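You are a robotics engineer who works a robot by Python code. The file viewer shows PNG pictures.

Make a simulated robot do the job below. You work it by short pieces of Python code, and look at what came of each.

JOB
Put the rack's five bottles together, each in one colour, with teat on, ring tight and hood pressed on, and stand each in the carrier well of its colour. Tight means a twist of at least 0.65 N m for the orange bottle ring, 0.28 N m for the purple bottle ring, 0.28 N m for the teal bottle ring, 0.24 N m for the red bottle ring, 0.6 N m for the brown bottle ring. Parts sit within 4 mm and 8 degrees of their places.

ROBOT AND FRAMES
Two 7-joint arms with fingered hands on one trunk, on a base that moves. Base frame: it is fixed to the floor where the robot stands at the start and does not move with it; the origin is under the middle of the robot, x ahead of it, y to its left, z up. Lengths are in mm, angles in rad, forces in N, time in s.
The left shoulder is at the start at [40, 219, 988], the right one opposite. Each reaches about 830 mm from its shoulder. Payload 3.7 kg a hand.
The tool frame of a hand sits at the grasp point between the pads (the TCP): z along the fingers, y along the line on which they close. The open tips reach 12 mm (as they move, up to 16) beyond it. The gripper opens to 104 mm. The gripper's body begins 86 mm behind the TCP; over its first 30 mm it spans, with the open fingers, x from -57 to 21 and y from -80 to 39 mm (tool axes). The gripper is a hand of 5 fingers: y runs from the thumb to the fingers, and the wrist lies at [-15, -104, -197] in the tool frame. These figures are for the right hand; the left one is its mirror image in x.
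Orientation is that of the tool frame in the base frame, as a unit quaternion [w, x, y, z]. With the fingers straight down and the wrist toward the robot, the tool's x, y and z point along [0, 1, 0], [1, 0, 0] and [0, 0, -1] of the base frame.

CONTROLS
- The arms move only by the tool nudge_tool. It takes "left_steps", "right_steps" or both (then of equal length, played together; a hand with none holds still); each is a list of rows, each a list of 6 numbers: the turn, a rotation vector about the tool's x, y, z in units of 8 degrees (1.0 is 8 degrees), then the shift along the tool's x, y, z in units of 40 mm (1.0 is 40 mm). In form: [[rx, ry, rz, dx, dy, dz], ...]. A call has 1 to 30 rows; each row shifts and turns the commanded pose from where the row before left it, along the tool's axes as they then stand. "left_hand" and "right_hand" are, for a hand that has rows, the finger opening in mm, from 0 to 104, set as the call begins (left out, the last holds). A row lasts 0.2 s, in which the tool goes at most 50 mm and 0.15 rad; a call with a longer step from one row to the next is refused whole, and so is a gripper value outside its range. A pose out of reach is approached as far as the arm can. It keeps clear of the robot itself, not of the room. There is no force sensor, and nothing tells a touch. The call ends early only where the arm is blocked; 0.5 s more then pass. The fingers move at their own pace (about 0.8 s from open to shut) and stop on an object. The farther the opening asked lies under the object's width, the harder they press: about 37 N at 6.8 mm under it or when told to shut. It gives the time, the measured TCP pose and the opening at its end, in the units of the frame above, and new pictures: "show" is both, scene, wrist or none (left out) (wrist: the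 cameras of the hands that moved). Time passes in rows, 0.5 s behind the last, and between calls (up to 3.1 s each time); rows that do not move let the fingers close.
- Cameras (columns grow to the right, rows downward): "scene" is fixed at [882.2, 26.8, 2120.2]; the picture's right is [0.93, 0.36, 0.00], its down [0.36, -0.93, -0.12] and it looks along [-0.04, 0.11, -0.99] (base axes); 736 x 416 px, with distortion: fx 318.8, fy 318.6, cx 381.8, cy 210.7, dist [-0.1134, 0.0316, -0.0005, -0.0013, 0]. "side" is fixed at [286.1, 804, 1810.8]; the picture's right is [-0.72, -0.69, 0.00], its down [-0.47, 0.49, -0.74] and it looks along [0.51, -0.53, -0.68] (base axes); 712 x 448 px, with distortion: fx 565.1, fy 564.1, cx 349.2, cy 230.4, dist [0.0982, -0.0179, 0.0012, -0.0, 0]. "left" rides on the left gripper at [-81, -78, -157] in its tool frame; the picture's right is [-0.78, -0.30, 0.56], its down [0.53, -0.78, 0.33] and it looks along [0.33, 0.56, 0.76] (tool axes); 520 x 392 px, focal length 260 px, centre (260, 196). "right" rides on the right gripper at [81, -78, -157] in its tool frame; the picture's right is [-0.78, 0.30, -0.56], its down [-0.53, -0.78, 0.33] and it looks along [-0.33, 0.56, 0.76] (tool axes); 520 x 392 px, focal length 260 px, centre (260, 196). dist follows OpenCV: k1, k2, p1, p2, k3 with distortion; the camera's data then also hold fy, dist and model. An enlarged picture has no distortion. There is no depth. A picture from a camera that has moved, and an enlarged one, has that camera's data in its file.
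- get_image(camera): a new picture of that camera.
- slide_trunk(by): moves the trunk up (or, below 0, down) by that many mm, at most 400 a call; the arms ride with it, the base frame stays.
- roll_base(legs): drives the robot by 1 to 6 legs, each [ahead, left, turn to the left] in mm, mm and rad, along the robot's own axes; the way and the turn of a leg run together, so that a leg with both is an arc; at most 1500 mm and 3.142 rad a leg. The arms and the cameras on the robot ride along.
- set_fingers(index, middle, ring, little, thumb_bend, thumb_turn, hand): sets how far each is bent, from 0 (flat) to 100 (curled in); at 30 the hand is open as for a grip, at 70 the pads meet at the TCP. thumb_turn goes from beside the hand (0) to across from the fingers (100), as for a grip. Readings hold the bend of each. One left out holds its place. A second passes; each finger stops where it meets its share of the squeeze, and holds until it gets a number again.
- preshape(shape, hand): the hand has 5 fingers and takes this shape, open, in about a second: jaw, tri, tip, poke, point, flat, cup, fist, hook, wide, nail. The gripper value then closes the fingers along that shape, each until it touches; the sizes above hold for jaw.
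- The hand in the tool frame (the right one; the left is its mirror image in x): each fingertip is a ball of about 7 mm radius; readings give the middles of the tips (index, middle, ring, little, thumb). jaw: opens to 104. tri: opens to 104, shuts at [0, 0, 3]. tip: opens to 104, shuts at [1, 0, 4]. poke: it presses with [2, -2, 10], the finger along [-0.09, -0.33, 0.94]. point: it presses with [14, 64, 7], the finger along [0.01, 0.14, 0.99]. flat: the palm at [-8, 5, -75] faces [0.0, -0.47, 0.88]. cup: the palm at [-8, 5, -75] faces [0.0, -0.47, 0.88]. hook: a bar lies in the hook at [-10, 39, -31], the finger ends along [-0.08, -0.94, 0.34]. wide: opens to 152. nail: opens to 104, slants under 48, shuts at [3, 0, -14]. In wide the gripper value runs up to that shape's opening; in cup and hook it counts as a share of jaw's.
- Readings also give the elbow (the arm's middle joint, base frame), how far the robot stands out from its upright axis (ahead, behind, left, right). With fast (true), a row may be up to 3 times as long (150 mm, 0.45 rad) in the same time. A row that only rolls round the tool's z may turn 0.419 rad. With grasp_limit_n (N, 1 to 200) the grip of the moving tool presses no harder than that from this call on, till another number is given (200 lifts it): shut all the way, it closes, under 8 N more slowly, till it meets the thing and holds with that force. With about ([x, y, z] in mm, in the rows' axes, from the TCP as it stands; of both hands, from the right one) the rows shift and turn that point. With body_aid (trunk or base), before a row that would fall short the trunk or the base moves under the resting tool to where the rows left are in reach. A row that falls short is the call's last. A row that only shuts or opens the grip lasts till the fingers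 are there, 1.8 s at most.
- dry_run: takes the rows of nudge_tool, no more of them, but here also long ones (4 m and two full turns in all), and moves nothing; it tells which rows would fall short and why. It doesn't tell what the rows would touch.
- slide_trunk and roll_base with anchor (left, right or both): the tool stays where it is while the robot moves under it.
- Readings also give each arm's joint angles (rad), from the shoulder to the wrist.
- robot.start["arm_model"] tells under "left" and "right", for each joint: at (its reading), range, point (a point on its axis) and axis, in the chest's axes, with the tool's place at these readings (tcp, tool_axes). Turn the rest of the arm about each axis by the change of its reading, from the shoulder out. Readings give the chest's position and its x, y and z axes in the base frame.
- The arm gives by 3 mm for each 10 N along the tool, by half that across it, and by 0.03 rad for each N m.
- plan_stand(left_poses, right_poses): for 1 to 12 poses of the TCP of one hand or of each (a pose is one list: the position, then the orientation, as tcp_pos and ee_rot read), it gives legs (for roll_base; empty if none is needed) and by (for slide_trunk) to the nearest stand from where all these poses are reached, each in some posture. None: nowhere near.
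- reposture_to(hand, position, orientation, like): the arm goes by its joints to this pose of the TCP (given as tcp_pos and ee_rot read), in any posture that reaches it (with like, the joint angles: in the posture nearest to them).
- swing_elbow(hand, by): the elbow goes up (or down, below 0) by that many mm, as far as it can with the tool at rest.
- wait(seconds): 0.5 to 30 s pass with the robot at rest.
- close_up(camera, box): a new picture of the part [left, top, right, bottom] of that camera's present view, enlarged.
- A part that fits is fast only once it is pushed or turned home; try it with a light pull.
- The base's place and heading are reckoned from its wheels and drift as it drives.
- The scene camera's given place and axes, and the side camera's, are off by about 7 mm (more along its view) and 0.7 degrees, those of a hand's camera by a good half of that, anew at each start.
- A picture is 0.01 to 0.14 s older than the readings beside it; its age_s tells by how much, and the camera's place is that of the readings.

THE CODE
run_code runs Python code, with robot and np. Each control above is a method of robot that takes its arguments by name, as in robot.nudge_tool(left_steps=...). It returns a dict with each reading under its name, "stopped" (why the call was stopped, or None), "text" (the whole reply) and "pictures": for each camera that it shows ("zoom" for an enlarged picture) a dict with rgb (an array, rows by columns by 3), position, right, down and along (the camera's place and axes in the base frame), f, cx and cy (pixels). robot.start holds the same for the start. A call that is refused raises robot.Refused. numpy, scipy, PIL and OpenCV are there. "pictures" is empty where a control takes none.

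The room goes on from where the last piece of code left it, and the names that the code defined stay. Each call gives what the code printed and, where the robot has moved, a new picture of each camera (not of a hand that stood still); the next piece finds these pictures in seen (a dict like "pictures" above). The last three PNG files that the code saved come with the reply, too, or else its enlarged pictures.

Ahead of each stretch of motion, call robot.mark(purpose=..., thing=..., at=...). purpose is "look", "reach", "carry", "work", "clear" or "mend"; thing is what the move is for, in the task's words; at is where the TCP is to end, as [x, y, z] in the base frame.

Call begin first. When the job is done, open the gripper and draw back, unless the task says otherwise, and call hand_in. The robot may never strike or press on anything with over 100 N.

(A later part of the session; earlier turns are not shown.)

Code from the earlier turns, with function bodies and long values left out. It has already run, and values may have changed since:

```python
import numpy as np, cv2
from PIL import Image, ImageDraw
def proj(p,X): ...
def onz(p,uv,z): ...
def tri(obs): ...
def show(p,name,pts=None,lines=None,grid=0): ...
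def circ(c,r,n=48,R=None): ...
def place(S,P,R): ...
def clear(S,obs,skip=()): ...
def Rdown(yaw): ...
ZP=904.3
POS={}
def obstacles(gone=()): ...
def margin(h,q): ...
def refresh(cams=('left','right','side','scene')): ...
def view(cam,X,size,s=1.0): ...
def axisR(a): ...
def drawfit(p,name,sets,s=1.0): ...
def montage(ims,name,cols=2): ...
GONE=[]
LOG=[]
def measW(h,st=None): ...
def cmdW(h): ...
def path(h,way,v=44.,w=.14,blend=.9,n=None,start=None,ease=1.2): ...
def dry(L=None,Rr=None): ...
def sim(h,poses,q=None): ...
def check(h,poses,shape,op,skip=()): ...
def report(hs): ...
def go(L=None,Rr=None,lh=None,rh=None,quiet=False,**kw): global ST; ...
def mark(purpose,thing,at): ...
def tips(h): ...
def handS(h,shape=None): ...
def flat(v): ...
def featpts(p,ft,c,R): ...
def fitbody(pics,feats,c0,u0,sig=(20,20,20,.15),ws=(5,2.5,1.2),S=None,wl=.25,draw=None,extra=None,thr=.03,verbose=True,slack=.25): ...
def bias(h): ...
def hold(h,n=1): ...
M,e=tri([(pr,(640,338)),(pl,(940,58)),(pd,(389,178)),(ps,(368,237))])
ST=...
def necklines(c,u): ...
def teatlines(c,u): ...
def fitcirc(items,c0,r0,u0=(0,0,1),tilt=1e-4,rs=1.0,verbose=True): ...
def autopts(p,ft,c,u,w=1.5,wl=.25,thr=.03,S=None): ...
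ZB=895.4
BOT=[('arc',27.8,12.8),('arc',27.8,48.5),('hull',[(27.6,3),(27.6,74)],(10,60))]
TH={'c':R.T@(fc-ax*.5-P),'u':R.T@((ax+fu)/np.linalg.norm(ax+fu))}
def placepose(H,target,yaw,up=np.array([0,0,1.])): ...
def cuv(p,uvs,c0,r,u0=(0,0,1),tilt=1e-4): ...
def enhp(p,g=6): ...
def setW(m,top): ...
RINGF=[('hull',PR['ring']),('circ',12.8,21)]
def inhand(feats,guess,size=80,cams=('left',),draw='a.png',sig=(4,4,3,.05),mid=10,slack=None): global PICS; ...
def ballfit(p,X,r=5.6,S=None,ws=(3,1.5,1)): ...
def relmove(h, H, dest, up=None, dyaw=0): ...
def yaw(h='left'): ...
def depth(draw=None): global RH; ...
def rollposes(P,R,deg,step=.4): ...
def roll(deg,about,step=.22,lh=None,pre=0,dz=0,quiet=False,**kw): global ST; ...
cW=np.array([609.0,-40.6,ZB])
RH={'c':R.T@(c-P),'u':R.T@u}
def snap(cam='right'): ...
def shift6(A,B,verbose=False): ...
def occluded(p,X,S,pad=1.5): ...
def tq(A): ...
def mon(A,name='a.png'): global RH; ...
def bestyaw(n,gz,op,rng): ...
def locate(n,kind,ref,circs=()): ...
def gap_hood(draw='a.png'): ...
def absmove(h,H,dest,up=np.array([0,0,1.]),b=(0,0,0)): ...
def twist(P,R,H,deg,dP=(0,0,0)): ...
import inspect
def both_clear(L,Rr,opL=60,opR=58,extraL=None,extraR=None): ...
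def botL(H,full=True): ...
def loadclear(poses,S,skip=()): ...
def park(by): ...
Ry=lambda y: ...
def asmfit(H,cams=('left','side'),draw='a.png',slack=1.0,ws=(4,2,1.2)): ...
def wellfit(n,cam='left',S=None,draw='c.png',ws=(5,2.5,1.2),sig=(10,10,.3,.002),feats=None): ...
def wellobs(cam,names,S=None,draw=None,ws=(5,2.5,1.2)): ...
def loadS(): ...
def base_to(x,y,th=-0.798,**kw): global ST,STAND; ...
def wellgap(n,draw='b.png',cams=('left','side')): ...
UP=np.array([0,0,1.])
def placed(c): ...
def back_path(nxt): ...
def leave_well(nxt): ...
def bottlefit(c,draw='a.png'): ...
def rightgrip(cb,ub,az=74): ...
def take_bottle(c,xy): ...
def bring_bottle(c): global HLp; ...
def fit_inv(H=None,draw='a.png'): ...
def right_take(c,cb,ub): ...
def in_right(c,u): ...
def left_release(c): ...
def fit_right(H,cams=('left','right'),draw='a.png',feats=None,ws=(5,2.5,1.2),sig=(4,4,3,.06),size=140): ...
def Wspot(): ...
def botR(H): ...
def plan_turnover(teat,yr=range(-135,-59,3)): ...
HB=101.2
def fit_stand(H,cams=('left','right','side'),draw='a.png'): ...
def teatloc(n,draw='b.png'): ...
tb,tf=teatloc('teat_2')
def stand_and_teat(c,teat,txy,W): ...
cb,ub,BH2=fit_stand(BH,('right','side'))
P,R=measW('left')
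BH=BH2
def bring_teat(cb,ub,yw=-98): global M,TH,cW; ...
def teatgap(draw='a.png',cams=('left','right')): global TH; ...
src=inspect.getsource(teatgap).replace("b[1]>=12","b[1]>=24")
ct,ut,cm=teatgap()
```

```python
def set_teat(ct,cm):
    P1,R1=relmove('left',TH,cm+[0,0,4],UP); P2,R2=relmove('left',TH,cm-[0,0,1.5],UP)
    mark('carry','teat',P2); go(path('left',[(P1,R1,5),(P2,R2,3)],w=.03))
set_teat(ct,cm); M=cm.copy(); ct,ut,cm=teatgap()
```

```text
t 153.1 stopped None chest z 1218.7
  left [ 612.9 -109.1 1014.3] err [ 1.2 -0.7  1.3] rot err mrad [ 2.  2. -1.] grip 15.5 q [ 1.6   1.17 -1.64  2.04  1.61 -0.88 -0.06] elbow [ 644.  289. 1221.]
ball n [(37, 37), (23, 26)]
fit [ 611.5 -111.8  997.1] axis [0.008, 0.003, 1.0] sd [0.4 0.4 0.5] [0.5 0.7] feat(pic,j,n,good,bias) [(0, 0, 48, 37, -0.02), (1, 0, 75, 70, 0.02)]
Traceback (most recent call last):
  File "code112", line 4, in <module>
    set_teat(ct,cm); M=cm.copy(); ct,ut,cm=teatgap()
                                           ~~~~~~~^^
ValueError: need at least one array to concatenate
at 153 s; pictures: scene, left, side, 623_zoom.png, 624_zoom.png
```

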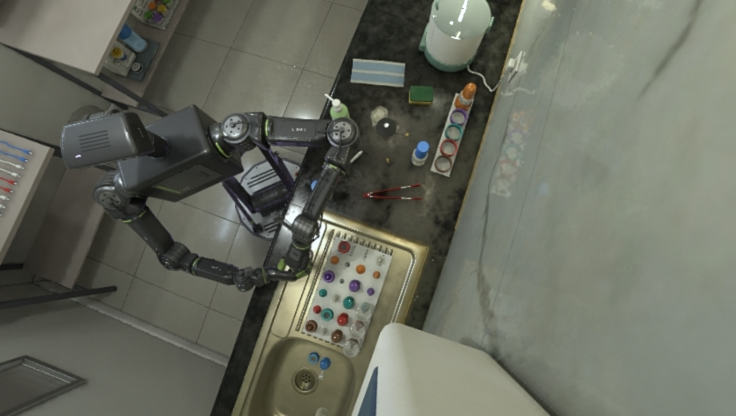

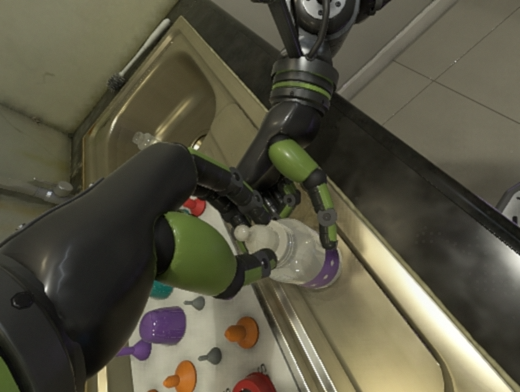

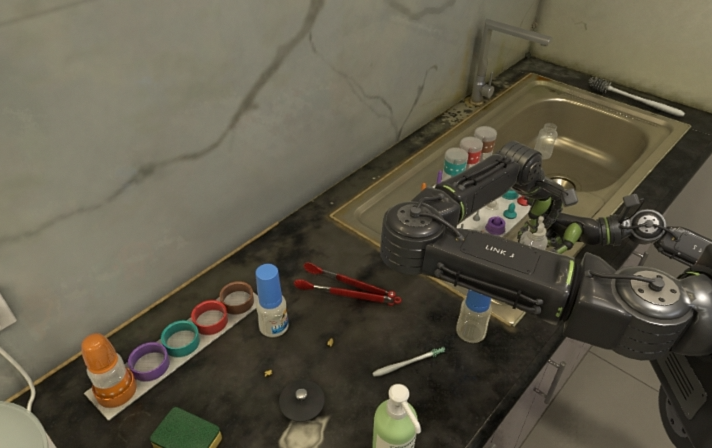

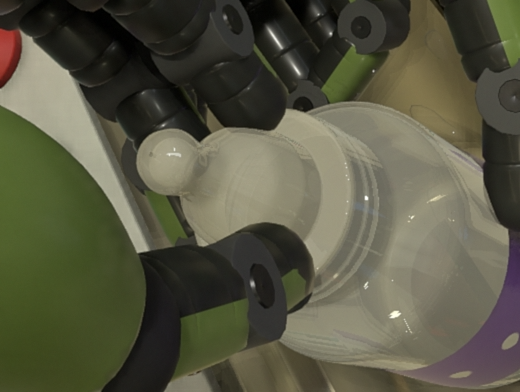

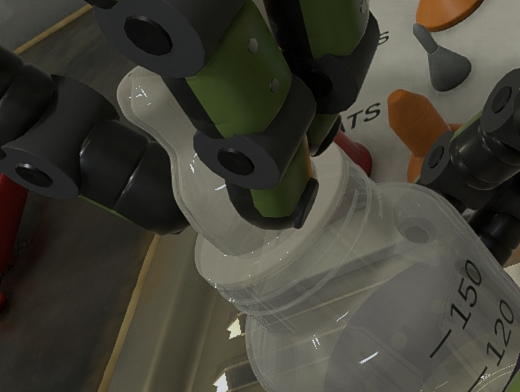

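```python
def teat_to_ring(c,yr=range(-60,-20,3)):
    setW(M,39); P,R=cmdW('left'); mark('clear','teat',P+[0,0,42])
    go([(P+[0,0,1.5],R),(P+[0,0,3],R)]+path('left',[(P+[0,0,44],R,18)],start=(P+[0,0,3],R)),lh=53,quiet=True)
    n='ring_'+c; y=bestyaw(n,16,53,yr); P,R=cmdW('left'); T=np.r_[POS[n],968.]; d=flat(T-P); D=np.linalg.norm((T-P)[:2]); y0=yaw()
    L=path('left',[(P+d*min(D*.55,70)+[0,0,3],Rdown(y0+(y-y0)*.5)),(np.r_[T[:2]-d[:2]*4,1020],Rdown(y)),(T,Rdown(y),22)],v=30,w=.13,blend=1.8)
    check('left',L,'tri',53); both_clear(L,None,53,48)
    mark('reach',c+' ring',T); go(L,hold('right',1),grasp_limit_n=24); print(tips('right')[[0,1,4]].tolist())
    return locate('R'+c,'ring',21,[(12.8,21)])
rxy=teat_to_ring('purple')
def teatcheck(draw='b.png',cams=('right','side')):
    global M,cW,BH
    refresh(cams); S=np.vstack([handS('left'),handS('right')]); pics=[view(cam,M+[0,0,5],90,1.4) for cam in cams]
    cb,ub,BH=fit_stand(BH,cams,None); M=cb+ub*HB; cW=np.r_[cb[:2],ZB]
    bs=[ballfit(p,M+ub*33,S=S) for p in pics]; print([b and b[1:3] for b in bs],[b and (onz(p,b[0],M[2]+33)-M-ub*33).round(1) for p,b in zip(pics,bs)])
    montage([drawfit(p,None,[(proj(p,circ(M+ub,17.9,60)),(0,255,0))]+([(b[3],(255,0,255))] if b else [])) for p,b in zip(pics,bs)],draw)
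teatcheck()
```

```text
ring_purple yaw -54 clear 10.3
left 11 rows; clear (19.7, 'work', 0) over top 52 arm 79.8 ik err 0.000 margin 0.49 q [ 1.55  0.98 -1.71  1.78  1.05 -0.94  0.85] elbow [ 662.  229. 1211.]
between hands min 39 at 10 [60, 58, 61, 67, 71, 68, 61, 53, 44, 40, 39]
t 157.5 stopped None chest z 1218.3
  left [ 722.5 -155.   968.7] err [-0.6 -0.6  0.7] rot err mrad [ 1.  3. -1.] grip 54.0 q [ 1.56  0.98 -1.72  1.78  1.06 -0.94  0.85] elbow [ 659.  228. 1215.]
  right [ 610.4 -112.7  947.5] err [0.7 1.1 0.7] rot err mrad [ 5.  1. -2.] grip 44.4 q [ 0.71  0.15 -1.    1.39 -1.62  0.62 -2.7 ] elbow [ 160. -290.  988.]
[[9.3, 32.1, 3.9], [-8.8, 32.1, 3.5], [0.3, -32.2, 3.6]]
Rpurple [ 722.8 -155.2  924.3] vs map [-0.3 -0.7] good 0.92
fit [ 609.  -111.5  898.2] axis [0.011, -0.006, 1.0] sd [0.6 0.7 0.6] [0.3 0.3] feat(pic,j,n,good,bias) [(0, 1, 21, 20, 0.06), (0, 2, 15, 12, -0.14), (0, 3, 37, 31, 0.05), (1, 3, 7, 5, -0.19)]
in right: base [-45.9  -2.   18.2] u [ 0.933  0.019 -0.358] axis nearest TCP [ 0.2 -1.1  0.5] grip height 49.4
[(36, 36), (26, 37)] [array([-4.8, -4.2,  0. ]), array([-1.2,  0.8,  0. ])]
at 158 s; pictures: scene, right, left, side, a.png, b.png
```

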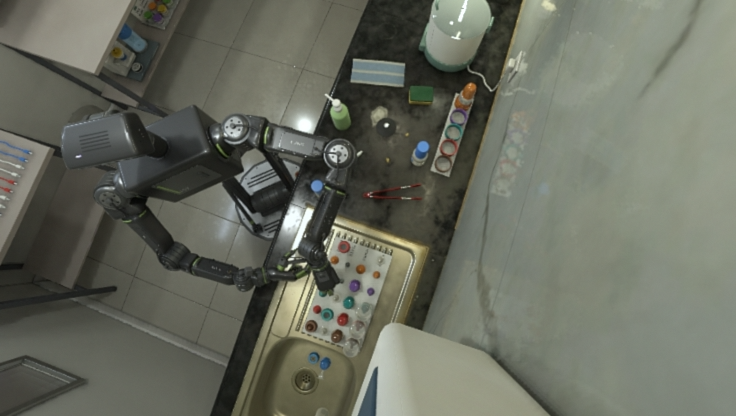

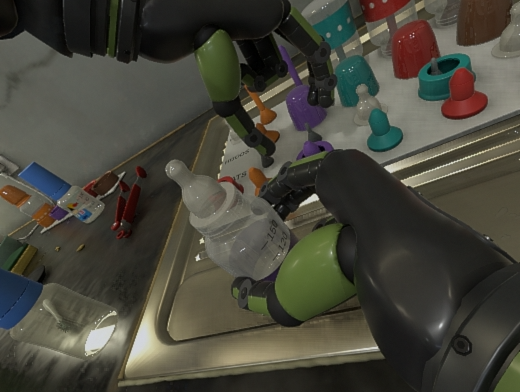

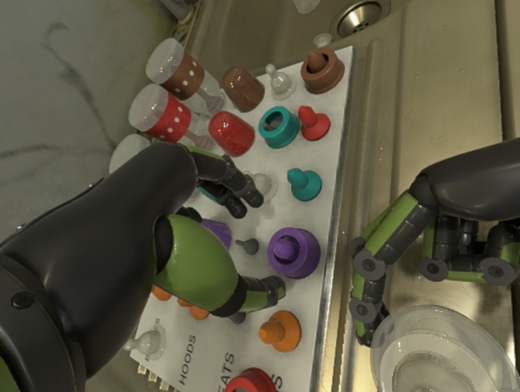

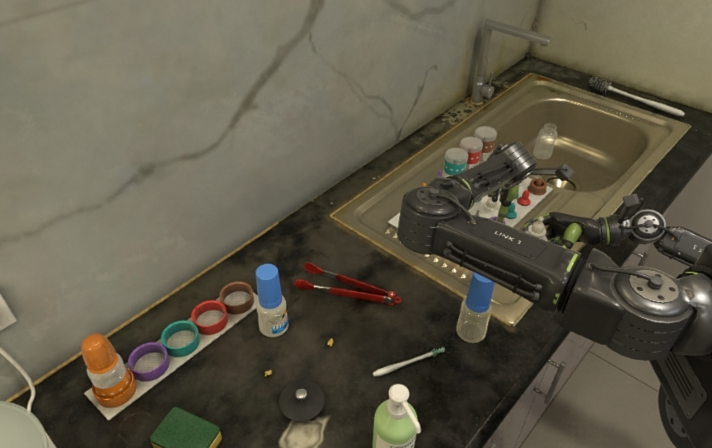

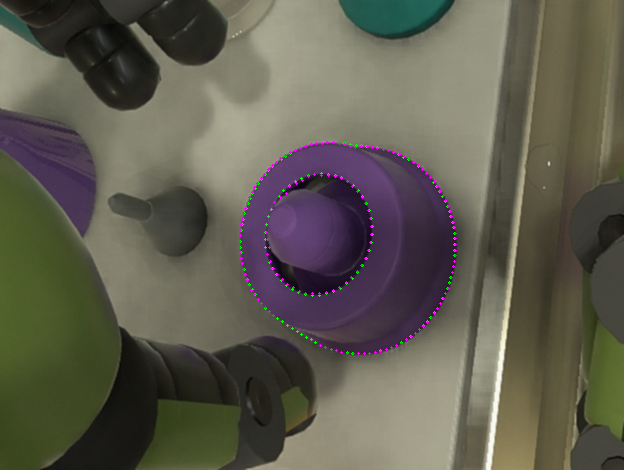

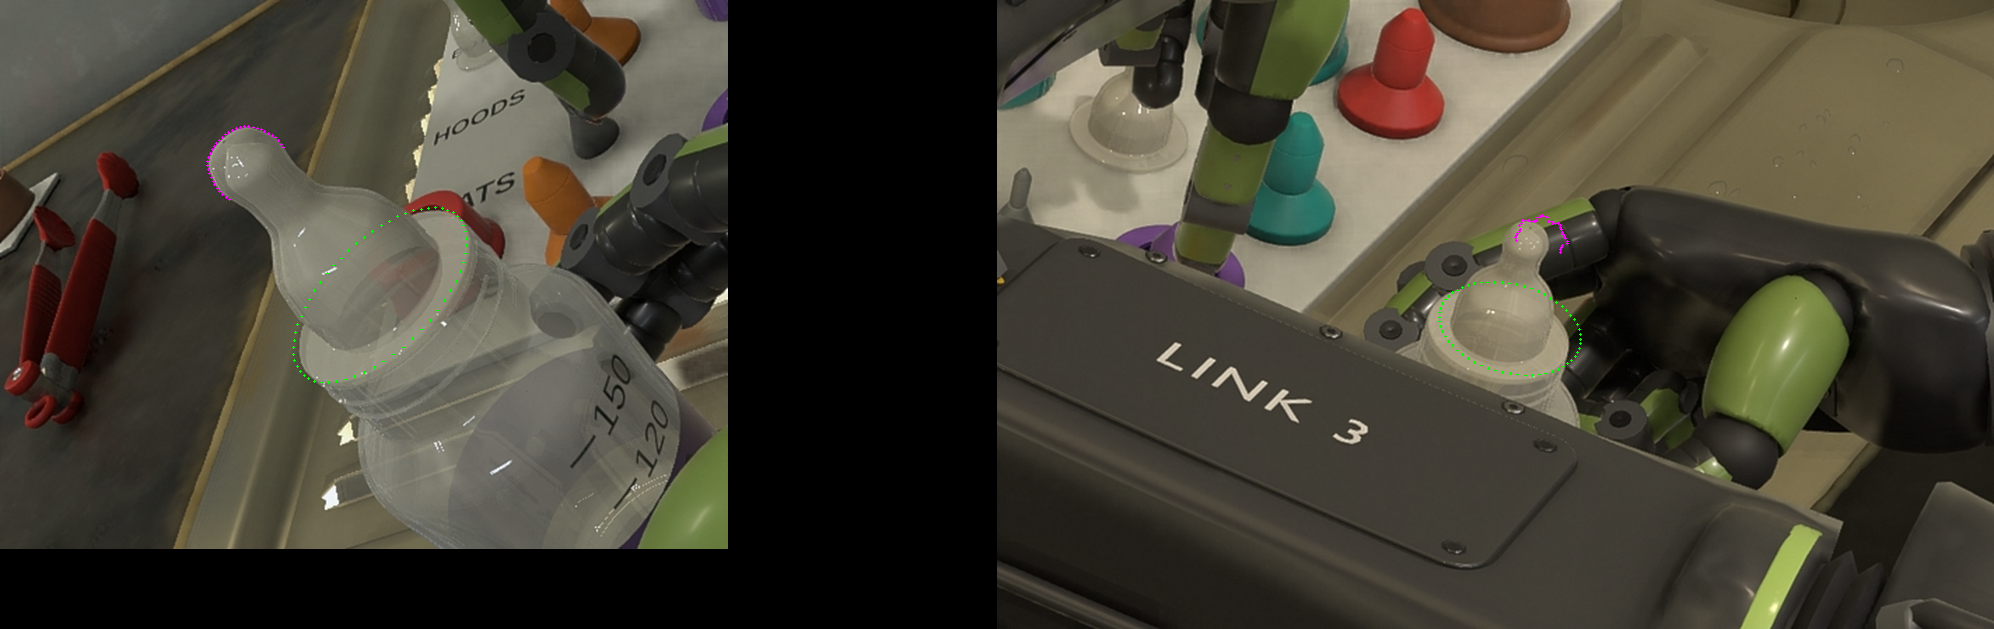

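```python
BH=BH2; M=np.array([611.8,-110.6,997.4]); cW=np.r_[611.2,-110.2,ZB]
def take_ring(c,xy):
    global RH
    p,r=cmdW('left'); G=np.r_[xy,ZP+16]-bias('left')*.7
    L=path('left',[(G+[0,0,26],r,18),(G,r,12)]); check('left',L,'tri',53,skip=['ring_'+c]); both_clear(L,None,53,48)
    mark('reach',c+' ring',G); go(L)
    go(hold('left',1),lh=0,grasp_limit_n=12,quiet=True); print(ST['t'],ST['left_grip_width'],tips('left')[[0,1,4]].tolist()); GONE.append('ring_'+c)
    P,R=measW('left'); RH=inhand(RINGF,{'c':R.T@(np.r_[xy,ZP]-P),'u':np.array([0,0,-1.])},sig=(3,3,.7,.03))
def plan_ring(c):
    P,R=cmdW('left'); Pe,Re=placepose(RH,M+[0,0,9],18); d=flat(Pe-P); D=np.linalg.norm((Pe-P)[:2]); y0=yaw()
    Ry=lambda y:placepose(RH,M,y)[1]
    L=path('left',[(P+[0,0,10],R,10),(P+[0,0,45],R,25),(np.r_[(P+d*max(D-95,D*.2))[:2],1035],Ry(y0+(6-y0)*.45)),(np.r_[(Pe-d*42)[:2],1068],Ry(y0+(6-y0)*.8)),(np.r_[Pe[:2],1068],Ry(6),22),(Pe,Re,12)],v=34,w=.13,blend=1.2)
    check('left',L[3:],'tri',40); both_clear(L,None,40,48)
    Sr=np.array([[*(RH['c']+[19*np.cos(a),19*np.sin(a),-4]),4] for a in np.arange(0,6.28,.3)]); o=obstacles(GONE)
    print('ring clear',[round(clear(place(Sr,*p),o)[0]) for p in L]); dry(L); return L
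take_ring('purple',rxy); L=plan_ring('purple')
```

```text
left 5 rows; clear (9.8, 'rpeg_purple', 4) over top 2 arm 51.9 ik err 0.000 margin 0.74 q [ 1.46  0.95 -1.75  1.74  0.95 -0.85  0.91] elbow [ 662.  222. 1192.]
between hands min 28 at 4 [37, 34, 33, 29, 28]
t 159.0 stopped None chest z 1217.4
  left [ 723.9 -156.6  920.6] err [ 0.7 -1.9  1.6] rot err mrad [ 1.  3. -1.] grip 54.0 q [ 1.48  0.95 -1.78  1.74  0.96 -0.84  0.91] elbow [ 660.  219. 1196.]
160.5 36.4 [[-8.9, 23.9, 3.3], [8.7, 23.6, 2.9], [0.3, -27.1, 3.3]]
fit [ 721.6 -155.7  904.2] axis [0.007, -0.009, 1.0] sd [0.4 0.3 0.4] [0.6 0.5] feat(pic,j,n,good,bias) [(0, 0, 99, 95, 0.05), (0, 1, 44, 36, -0.09)]
in hand [-1.6 -1.8 16.3] [-0.     0.009 -1.   ]
left 13 rows; clear (4.8, 'work', 12) over top 65 arm 87.5 ik err 0.000 margin 0.00 q [ 1.67  0.64 -1.68  2.03  1.2  -2.01  2.42] elbow [ 658.  124. 1241.]
between hands min 30 at 0 [30, 35, 38, 39, 40, 47, 56, 64, 74, 83, 83, 79]
ring clear [-3, 4, 8, 26, 45, 56, 50, 35, 20, 15, 15, 11, 2, 2, 2, 1]
dry: every row is in reach
at 160 s; pictures: scene, left, side, a.png
```

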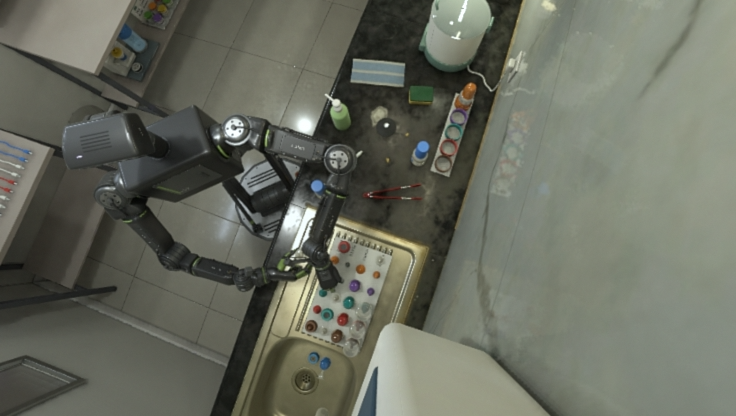

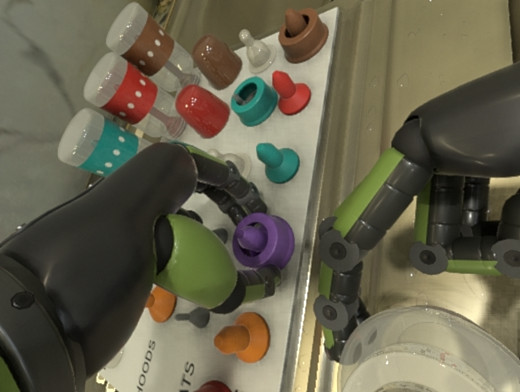

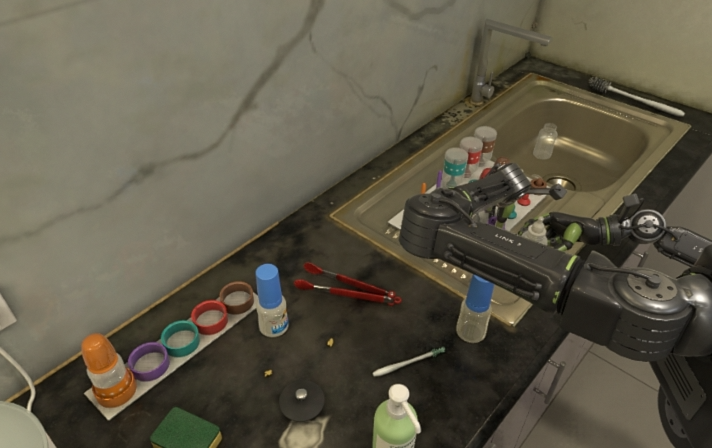

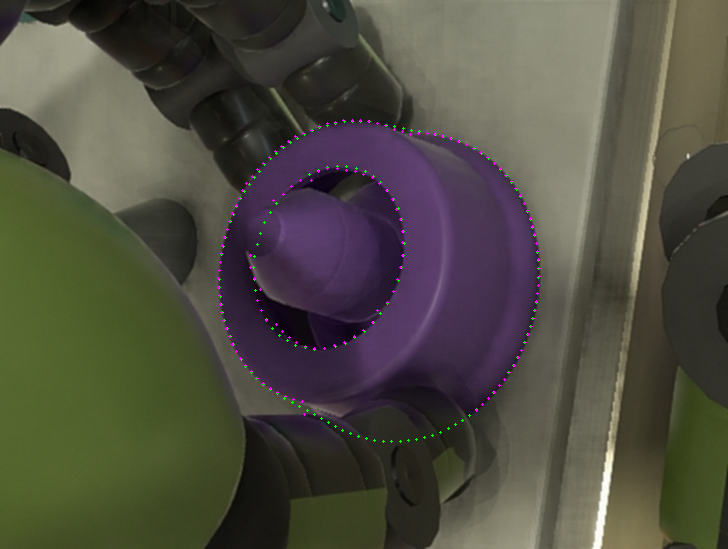

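```python
s=sim('left',L); print([round(x[0][5],2) for x in s])
Pe,Re=placepose(RH,M+[0,0,-11],18)
ps=[placepose(RH,M+[0,0,-11],y) for y in range(18,-290,-7)]
ss=sim('left',ps,s[-1][0]); print([(y,round(margin('left',x[0]),2),round(x[1],2)) for y,x in zip(range(18,-290,-7),ss) if y>-5 or y<-225])
print([ (round(x['t']),np.round(x['left_joint angles'],2).tolist()) for x in LOG[18:27]])
```

```text
[np.float64(-0.85), np.float64(-0.87), np.float64(-0.93), np.float64(-1.04), np.float64(-1.17), np.float64(-1.3), np.float64(-1.44), np.float64(-1.58), np.float64(-1.71), np.float64(-1.83), np.float64(-1.93), np.float64(-1.99), np.float64(-2.0), np.float64(-2.01), np.float64(-2.01), np.float64(-2.01)]
[(18, np.float64(0.03), 0.0), (11, np.float64(0.08), 0.0), (4, np.float64(0.14), 0.0), (-3, np.float64(0.21), 0.0), (-227, np.float64(0.06), 0.0), (-234, np.float64(0.02), 0.0), (-241, np.float64(0.0), 0.0), (-248, np.float64(0.0), 0.0), (-255, np.float64(0.0), 0.0), (-262, np.float64(0.0), 0.0), (-269, np.float64(0.0), 0.0), (-276, np.float64(0.0), 0.0), (-283, np.float64(0.0), 0.04)]
[(52, [1.78, 0.63, -1.81, 2.07, 1.28, -1.92, 2.48]), (54, [1.86, 0.61, -1.95, 2.09, 1.29, -1.8, 2.55]), (55, [1.84, 0.6, -1.96, 2.09, 1.28, -1.8, 2.55]), (58, [1.87, 1.09, -2.01, 1.94, 1.98, -0.78, -0.61]), (60, [1.76, 0.48, -1.92, 1.47, 2.04, -1.9, -2.65]), (65, [1.84, 0.6, -1.96, 2.08, 1.28, -1.79, 2.51]), (70, [1.82, 1.08, -1.97, 1.92, 2.01, -0.82, -0.66]), (73, [1.74, 0.49, -1.89, 1.45, 2.04, -1.93, -2.66]), (74, [1.74, 0.48, -1.89, 1.44, 2.04, -1.93, -2.66])]
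at 160 s; pictures: none, as the robot has not moved
```

```python
Y0=14
def plan_ring(c):
    P,R=cmdW('left'); Pe,Re=placepose(RH,M+[0,0,9],Y0); d=flat(Pe-P); D=np.linalg.norm((Pe-P)[:2]); y0=yaw(); yt=2
    Ry=lambda y:placepose(RH,M,y)[1]
    L=path('left',[(P+[0,0,10],R,10),(P+[0,0,45],R,25),(np.r_[(P+d*max(D-95,D*.2))[:2],1035],Ry(y0+(yt-y0)*.45)),(np.r_[(Pe-d*42)[:2],1068],Ry(y0+(yt-y0)*.8)),(np.r_[Pe[:2],1068],Ry(yt),22),(Pe,Re,12)],v=34,w=.13,blend=1.2)
    check('left',L[3:],'tri',40); both_clear(L,None,40,48)
    Sr=np.array([[*(RH['c']+[19*np.cos(a),19*np.sin(a),-4]),4] for a in np.arange(0,6.28,.3)]); o=obstacles(GONE)
    print('ring clear',[round(clear(place(Sr,*p),o)[0]) for p in L]); assert dry(L); return L
L=plan_ring('purple'); mark('carry','purple ring',L[-1][0]); go(L)
def ringgap(draw='a.png',cams=('left','right')):
    global RH
    refresh(cams); P,R=measW('left'); c=P+R@RH['c']; u=R@RH['u']; S=np.vstack([handS('left'),handS('right')])
    pics=[view(cam,c+u*5,100,1.4) for cam in cams]
    cr,ur=fitbody([(p,RINGF if p['cam']=='left' else RINGF[:1]) for p in pics],RINGF,c,u,sig=(4,4,2,.04),S=S,ws=(4,2,1.2),slack=.7)
    RH={'c':R.T@(cr-P),'u':R.T@ur}; print('in hand',RH['c'].round(1),RH['u'].round(3))
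    b=ballfit(pics[0],M+[0,0,33],S=S,ws=(4,2,1.2)); Xb=onz(pics[0],b[0],M[2]+33); print('ball',Xb.round(1),b[1:3],'ring - ball',(cr-Xb)[:2].round(1))
    Sb=np.vstack([S,[[*(cr+ur*z),22] for z in (10,12)]])
    cb,ub=fitbody([view(cam,cW+[0,0,55],130,1.4) for cam in cams],BOT,cW,[0,0,1],sig=(3,3,.7,.015),S=Sb,ws=(3,1.5,1),slack=.7,draw='b.png')
    Mm=cb+ub*HB; print('mouth',Mm.round(1),'ring - mouth',(cr-Mm).round(1))
    montage([drawfit(p,None,[(proj(p,featpts(p,ft,cr,axisR(ur))[0]@axisR(ur).T+cr),(0,255,0)) for ft in RINGF]+[(proj(p,circ(M+[0,0,1],17.9,60)),(0,255,255))]+([(b[3],(255,0,255))] if p['cam']=='left' else [])) for p in pics],draw)
    return cr,ur,Xb,Mm
cr,ur,Xb,Mm=ringgap()
```

```text
left 13 rows; clear (4.8, 'work', 12) over top 64 arm 87.1 ik err 0.000 margin 0.02 q [ 1.66  0.66 -1.67  2.06  1.16 -1.99  2.35] elbow [ 659.  130. 1238.]
between hands min 30 at 0 [30, 35, 37, 39, 40, 48, 57, 65, 77, 83, 83, 79]
ring clear [-3, 4, 7, 25, 45, 56, 50, 33, 18, 15, 15, 10, 2, 2, 2, 1]
dry: every row is in reach
t 164.1 stopped None chest z 1218.0
  left [ 613.  -110.7 1023.3] err [-0.  -2.   0.6] rot err mrad [2. 1. 6.] grip 35.5 q [ 1.88  0.62 -1.92  2.06  1.29 -1.81  2.42] elbow [ 646.  123. 1294.]
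fit [ 611.2 -111.6 1007.4] axis [-0.002, -0.007, 1.0] sd [0.6 0.5 0.4] [0.4 0.4] feat(pic,j,n,good,bias) [(0, 0, 97, 94, 0.01), (0, 1, 48, 37, -0.07), (1, 0, 78, 63, -0.0)]
in hand [-0.5 -2.1 15.9] [-0.004  0.005 -1.   ]
ball [ 610.  -109.4 1030.4] (29, 38) ring - ball [ 1.2 -2.1]
fit [ 610.5 -111.   895.4] axis [0.01, 0.018, 1.0] sd [0.6 0.6 0.6] [0.3 0.3] feat(pic,j,n,good,bias) [(0, 0, 21, 19, 0.04), (0, 1, 23, 22, -0.14), (0, 2, 14, 12, 0.02), (1, 1, 21, 21, 0.01), (1, 2, 14, 10, -0.04)]
mouth [ 611.5 -109.2  996.6] ring - mouth [-0.3 -2.4 10.8]
at 164 s; pictures: scene, left, side, b.png, a.png
```

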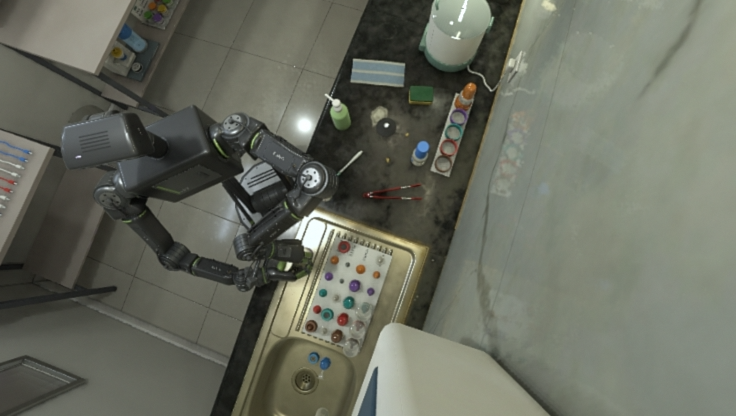

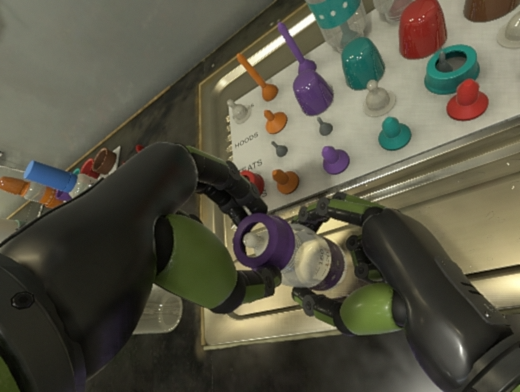

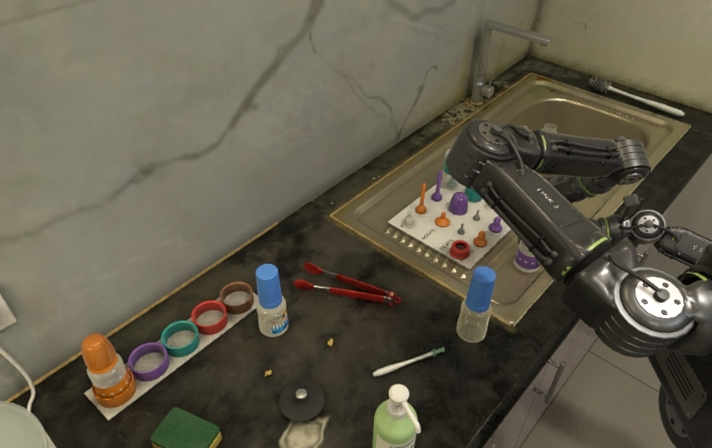

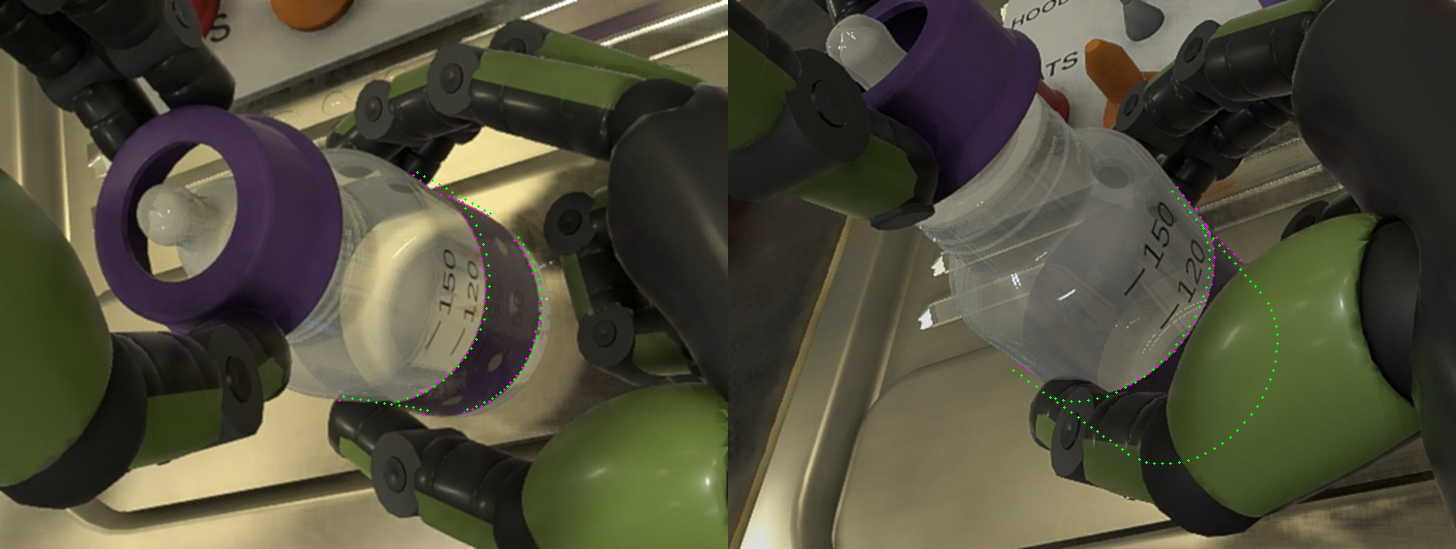

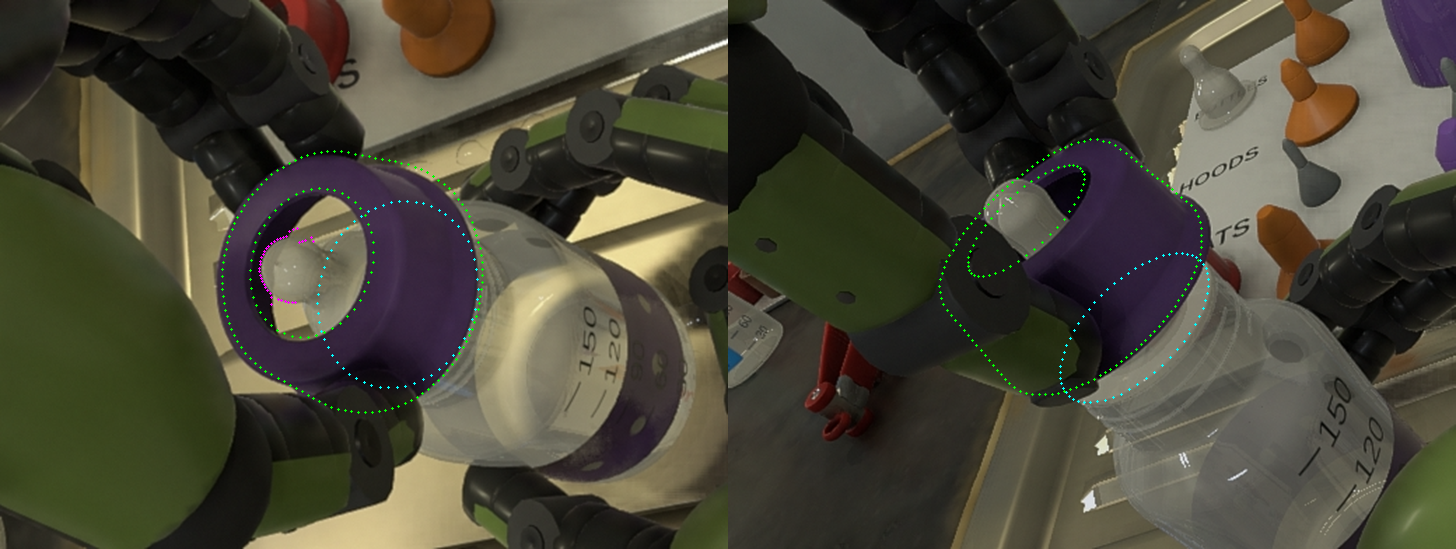

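```python
def seat_ring(c,cr,Xb,Mm):
    global M,cW
    t=(Xb[:2]+Mm[:2])/2; zM=(Mm[2]+M[2])/2; M=np.r_[t,zM]; cW=np.r_[t,ZB]
    P1,R1=relmove('left',RH,np.r_[t,zM+5],UP); P2,R2=relmove('left',RH,np.r_[t,zM-13.2],UP)
    mark('carry',c+' ring',P2); go(path('left',[(P1,R1,4),(P2,R2,5)],w=.03),quiet=True); report(['left','right']); return depth('a.png')
d0=seat_ring('purple',cr,Xb,Mm)
refresh(['right']); show(view('right',M,100,1.4),'b.png')
```

```text
t 165.8 stopped None chest z 1219.4
  left [ 613.5 -109.4 1011.3] err [ 0.9 -3.1 12.2] rot err mrad [-6. -4.  6.] grip 37.5 q [ 1.9   0.62 -2.    2.07  1.27 -1.74  2.46] elbow [ 642.  122. 1297.]
  right [ 609.5 -113.3  948.1] err [-0.2  0.5  1.3] rot err mrad [-2. -3. -6.] grip 44.4 q [ 0.71  0.14 -1.    1.38 -1.62  0.62 -2.71] elbow [ 159. -289.  989.]
tip over ring base 41.46 miss 0.1 n 23 ring [ 613.6 -107.6  995.6] [0.018 0.031 0.999] in hand [ 1.9  0.5 15.7]
at 166 s; pictures: scene, left, side, a.png, b.png
```

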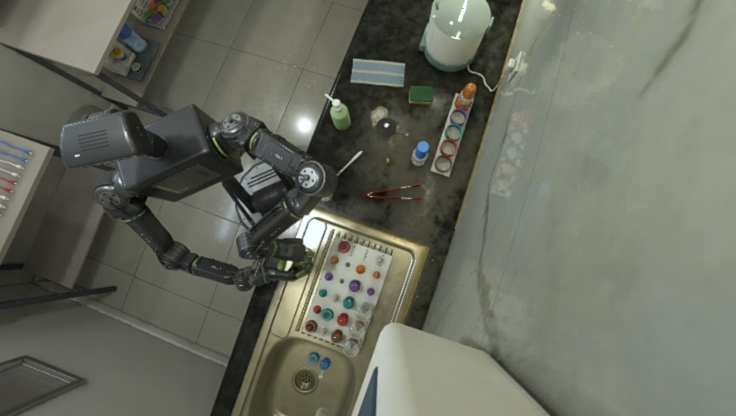

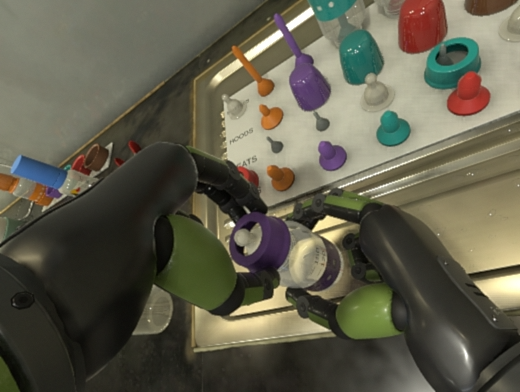

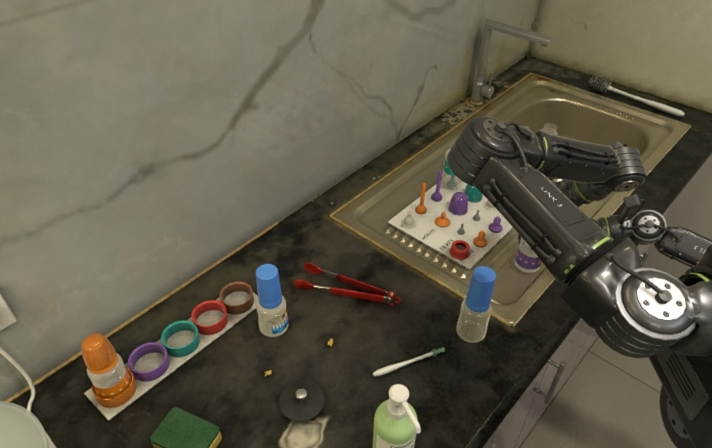

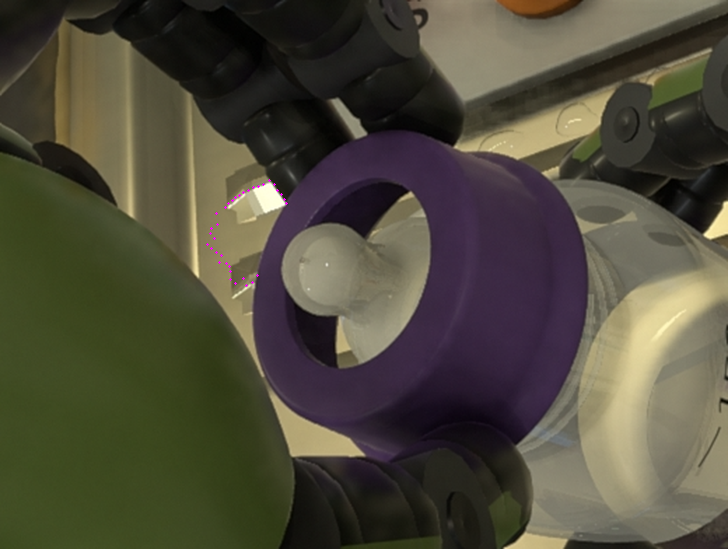

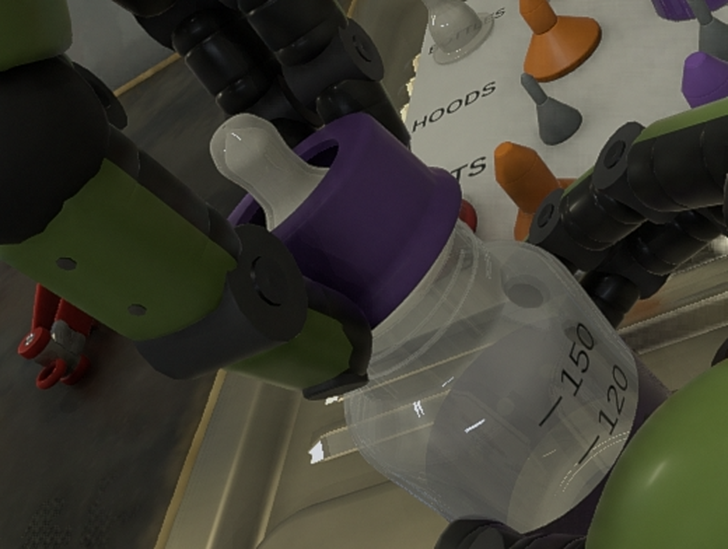

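```python
cr,ur,Xb,Mm=ringgap()
refresh(['left','right','side']); S=np.vstack([handS('left'),handS('right')])
ps=[view(cam,M+[0,0,18],70,1.4) for cam in ('left','right')]
bs=[ballfit(p,M+[0,0,33],S=None,ws=(3,2,1.2)) for p in ps]; print([b[1:3] for b in bs])
Xt=tri([(p,b[0]) for p,b in zip(ps,bs)]); print(Xt)
montage([drawfit(p,None,[(b[3],(255,0,255))]) for p,b in zip(ps,bs)],'c.png')
```

```text
fit [ 612.1 -109.6  997.5] axis [0.08, 0.101, 0.992] sd [0.6 0.6 0.5] [0.5 0.6] feat(pic,j,n,good,bias) [(0, 0, 100, 93, 0.03), (0, 1, 48, 38, -0.18), (1, 0, 54, 40, 0.02)]
in hand [ 0.3 -1.5 13.8] [ 0.064  0.11  -0.992]
ball [ 610.5 -110.7 1030. ] (37, 37) ring - ball [1.5 1. ]
fit [ 611.3 -110.9  895.3] axis [0.007, 0.016, 1.0] sd [0.6 0.6 0.6] [0.3 0.3] feat(pic,j,n,good,bias) [(0, 0, 23, 23, 0.03), (0, 1, 23, 21, -0.13), (0, 2, 14, 13, 0.04), (1, 1, 21, 21, 0.01), (1, 2, 14, 9, -0.17)]
mouth [ 611.9 -109.3  996.5] ring - mouth [ 0.1 -0.3  1. ]
[(37, 37), (36, 36)]
(array([ 610.571, -111.265, 1030.183]), [0.4, 0.4])
at 166 s; pictures: b.png, a.png, c.png
```

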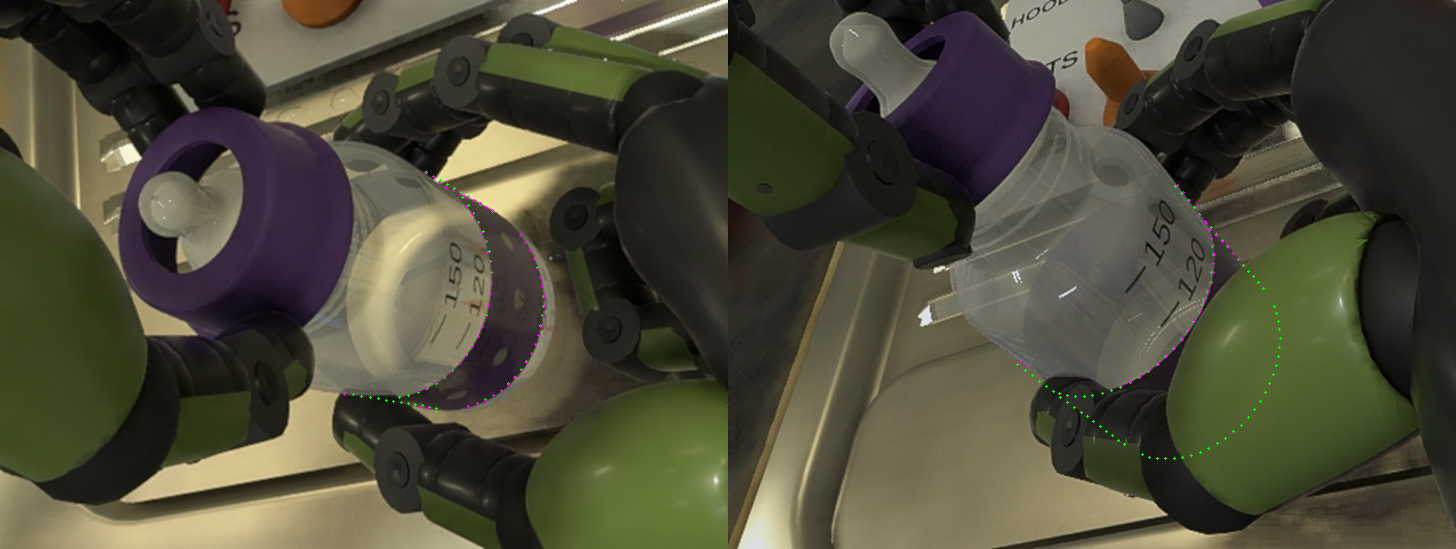

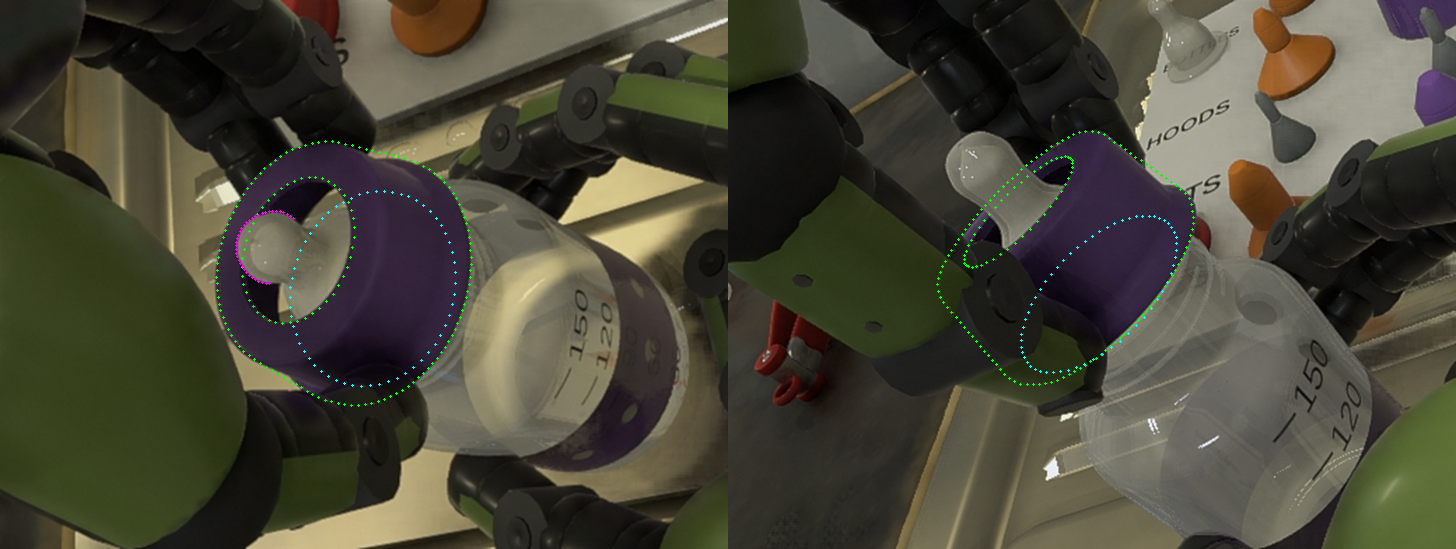

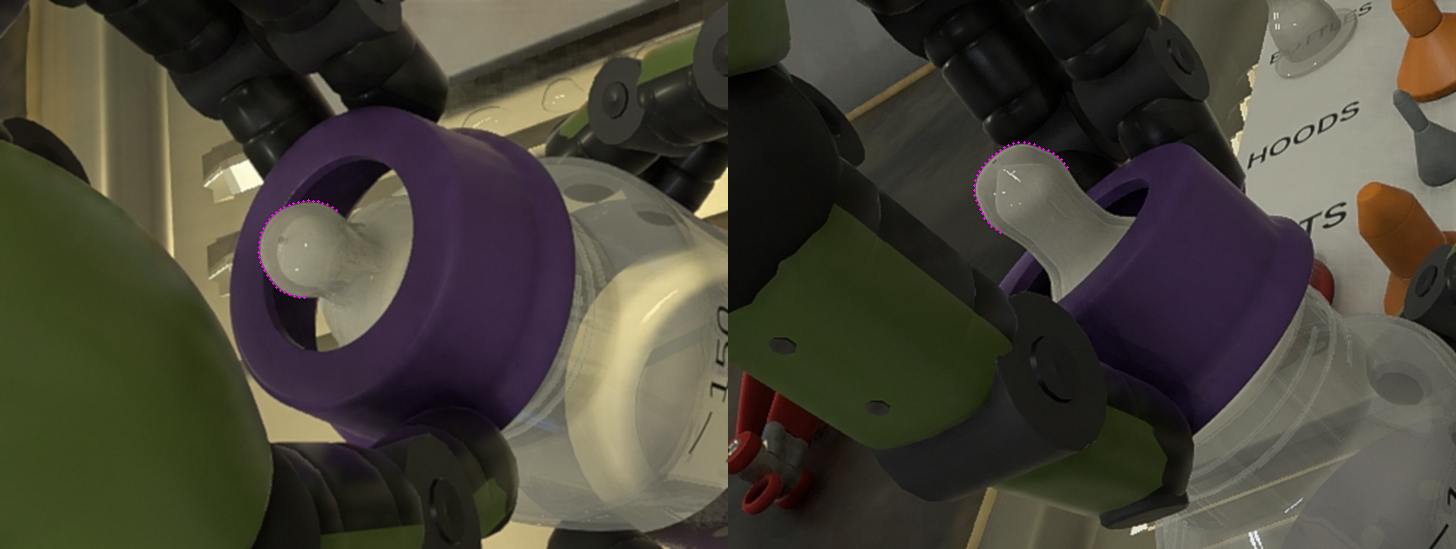

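```python
P,R=cmdW('left'); print(P.round(1),tips('left')[[0,1,4]].tolist())
mark('mend','purple ring',P+[-1.4,-2.2,5])
go(path('left',[(P+[0,0,10],R,6),(P+[-1.5,-2.3,10],R,1.5),(P+[-1.5,-2.3,6],R,2.5)],blend=.6,ease=.8),quiet=True); report(['left','right'])
def ring2(draw='a.png'):
    global RH
    refresh(['left','right']); P,R=measW('left'); c=P+R@RH['c']; u=R@RH['u']; S=np.vstack([handS('left'),handS('right')])
    pics=[view(cam,c+u*14,80,1.4) for cam in ('left','right')]
    cr,ur=fitbody([(p,RINGF if p['cam']=='left' else RINGF[:1]) for p in pics],RINGF,c,u,sig=(4,4,2.5,.08),S=S,ws=(4,2,1.2),slack=.7)
    RH={'c':R.T@(cr-P),'u':R.T@ur}
    bs=[ballfit(p,M+[0,0,33],S=S if p['cam']=='right' else None,ws=(3,2,1.2)) for p in pics]; g=[(p,b[0]) for p,b in zip(pics,bs) if b and b[1]>=22]
    Xt=tri(g)[0] if len(g)==2 else onz(*g[0],M[2]+33)
    print('in hand',RH['c'].round(1),RH['u'].round(3),'ball',Xt.round(1),[b and b[1] for b in bs],'ring - ball',(cr-Xt).round(1))
    montage([drawfit(p,None,[(proj(p,featpts(p,ft,cr,axisR(ur))[0]@axisR(ur).T+cr),(0,255,0)) for ft in RINGF]+([(b[3],(255,0,255))] if b else [])) for p,b in zip(pics,bs)],draw)
    return cr,ur,Xt
cr,ur,Xt=ring2()
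```

```text
[ 612.6 -106.2  999.1] [[-8.9, 23.9, 3.3], [8.8, 24.7, 3.6], [1.9, -28.0, 1.7]]
t 167.1 stopped None chest z 1219.1
  left [ 611.6 -109.8 1011.5] err [ 0.5 -1.2  6.4] rot err mrad [-2. -2.  6.] grip 36.9 q [ 1.9   0.61 -1.99  2.07  1.28 -1.75  2.46] elbow [ 645.  120. 1301.]
  right [ 609.5 -113.5  948.1] err [-0.2  0.3  1.3] rot err mrad [-4. -2. -4.] grip 44.3 q [ 0.71  0.15 -1.    1.39 -1.62  0.62 -2.71] elbow [ 160. -290.  985.]
fit [ 611.8 -109.9  998.2] axis [0.085, 0.094, 0.992] sd [0.6 0.5 0.5] [0.4 0.4] feat(pic,j,n,good,bias) [(0, 0, 101, 93, 0.02), (0, 1, 48, 37, -0.06), (1, 0, 63, 52, -0.0)]
in hand [-0.1  0.1 13.3] [ 0.06   0.113 -0.992] ball [ 611.6 -110.6 1029.7] [37, 36] ring - ball [  0.3   0.6 -31.5]
at 167 s; pictures: scene, side, a.png
```

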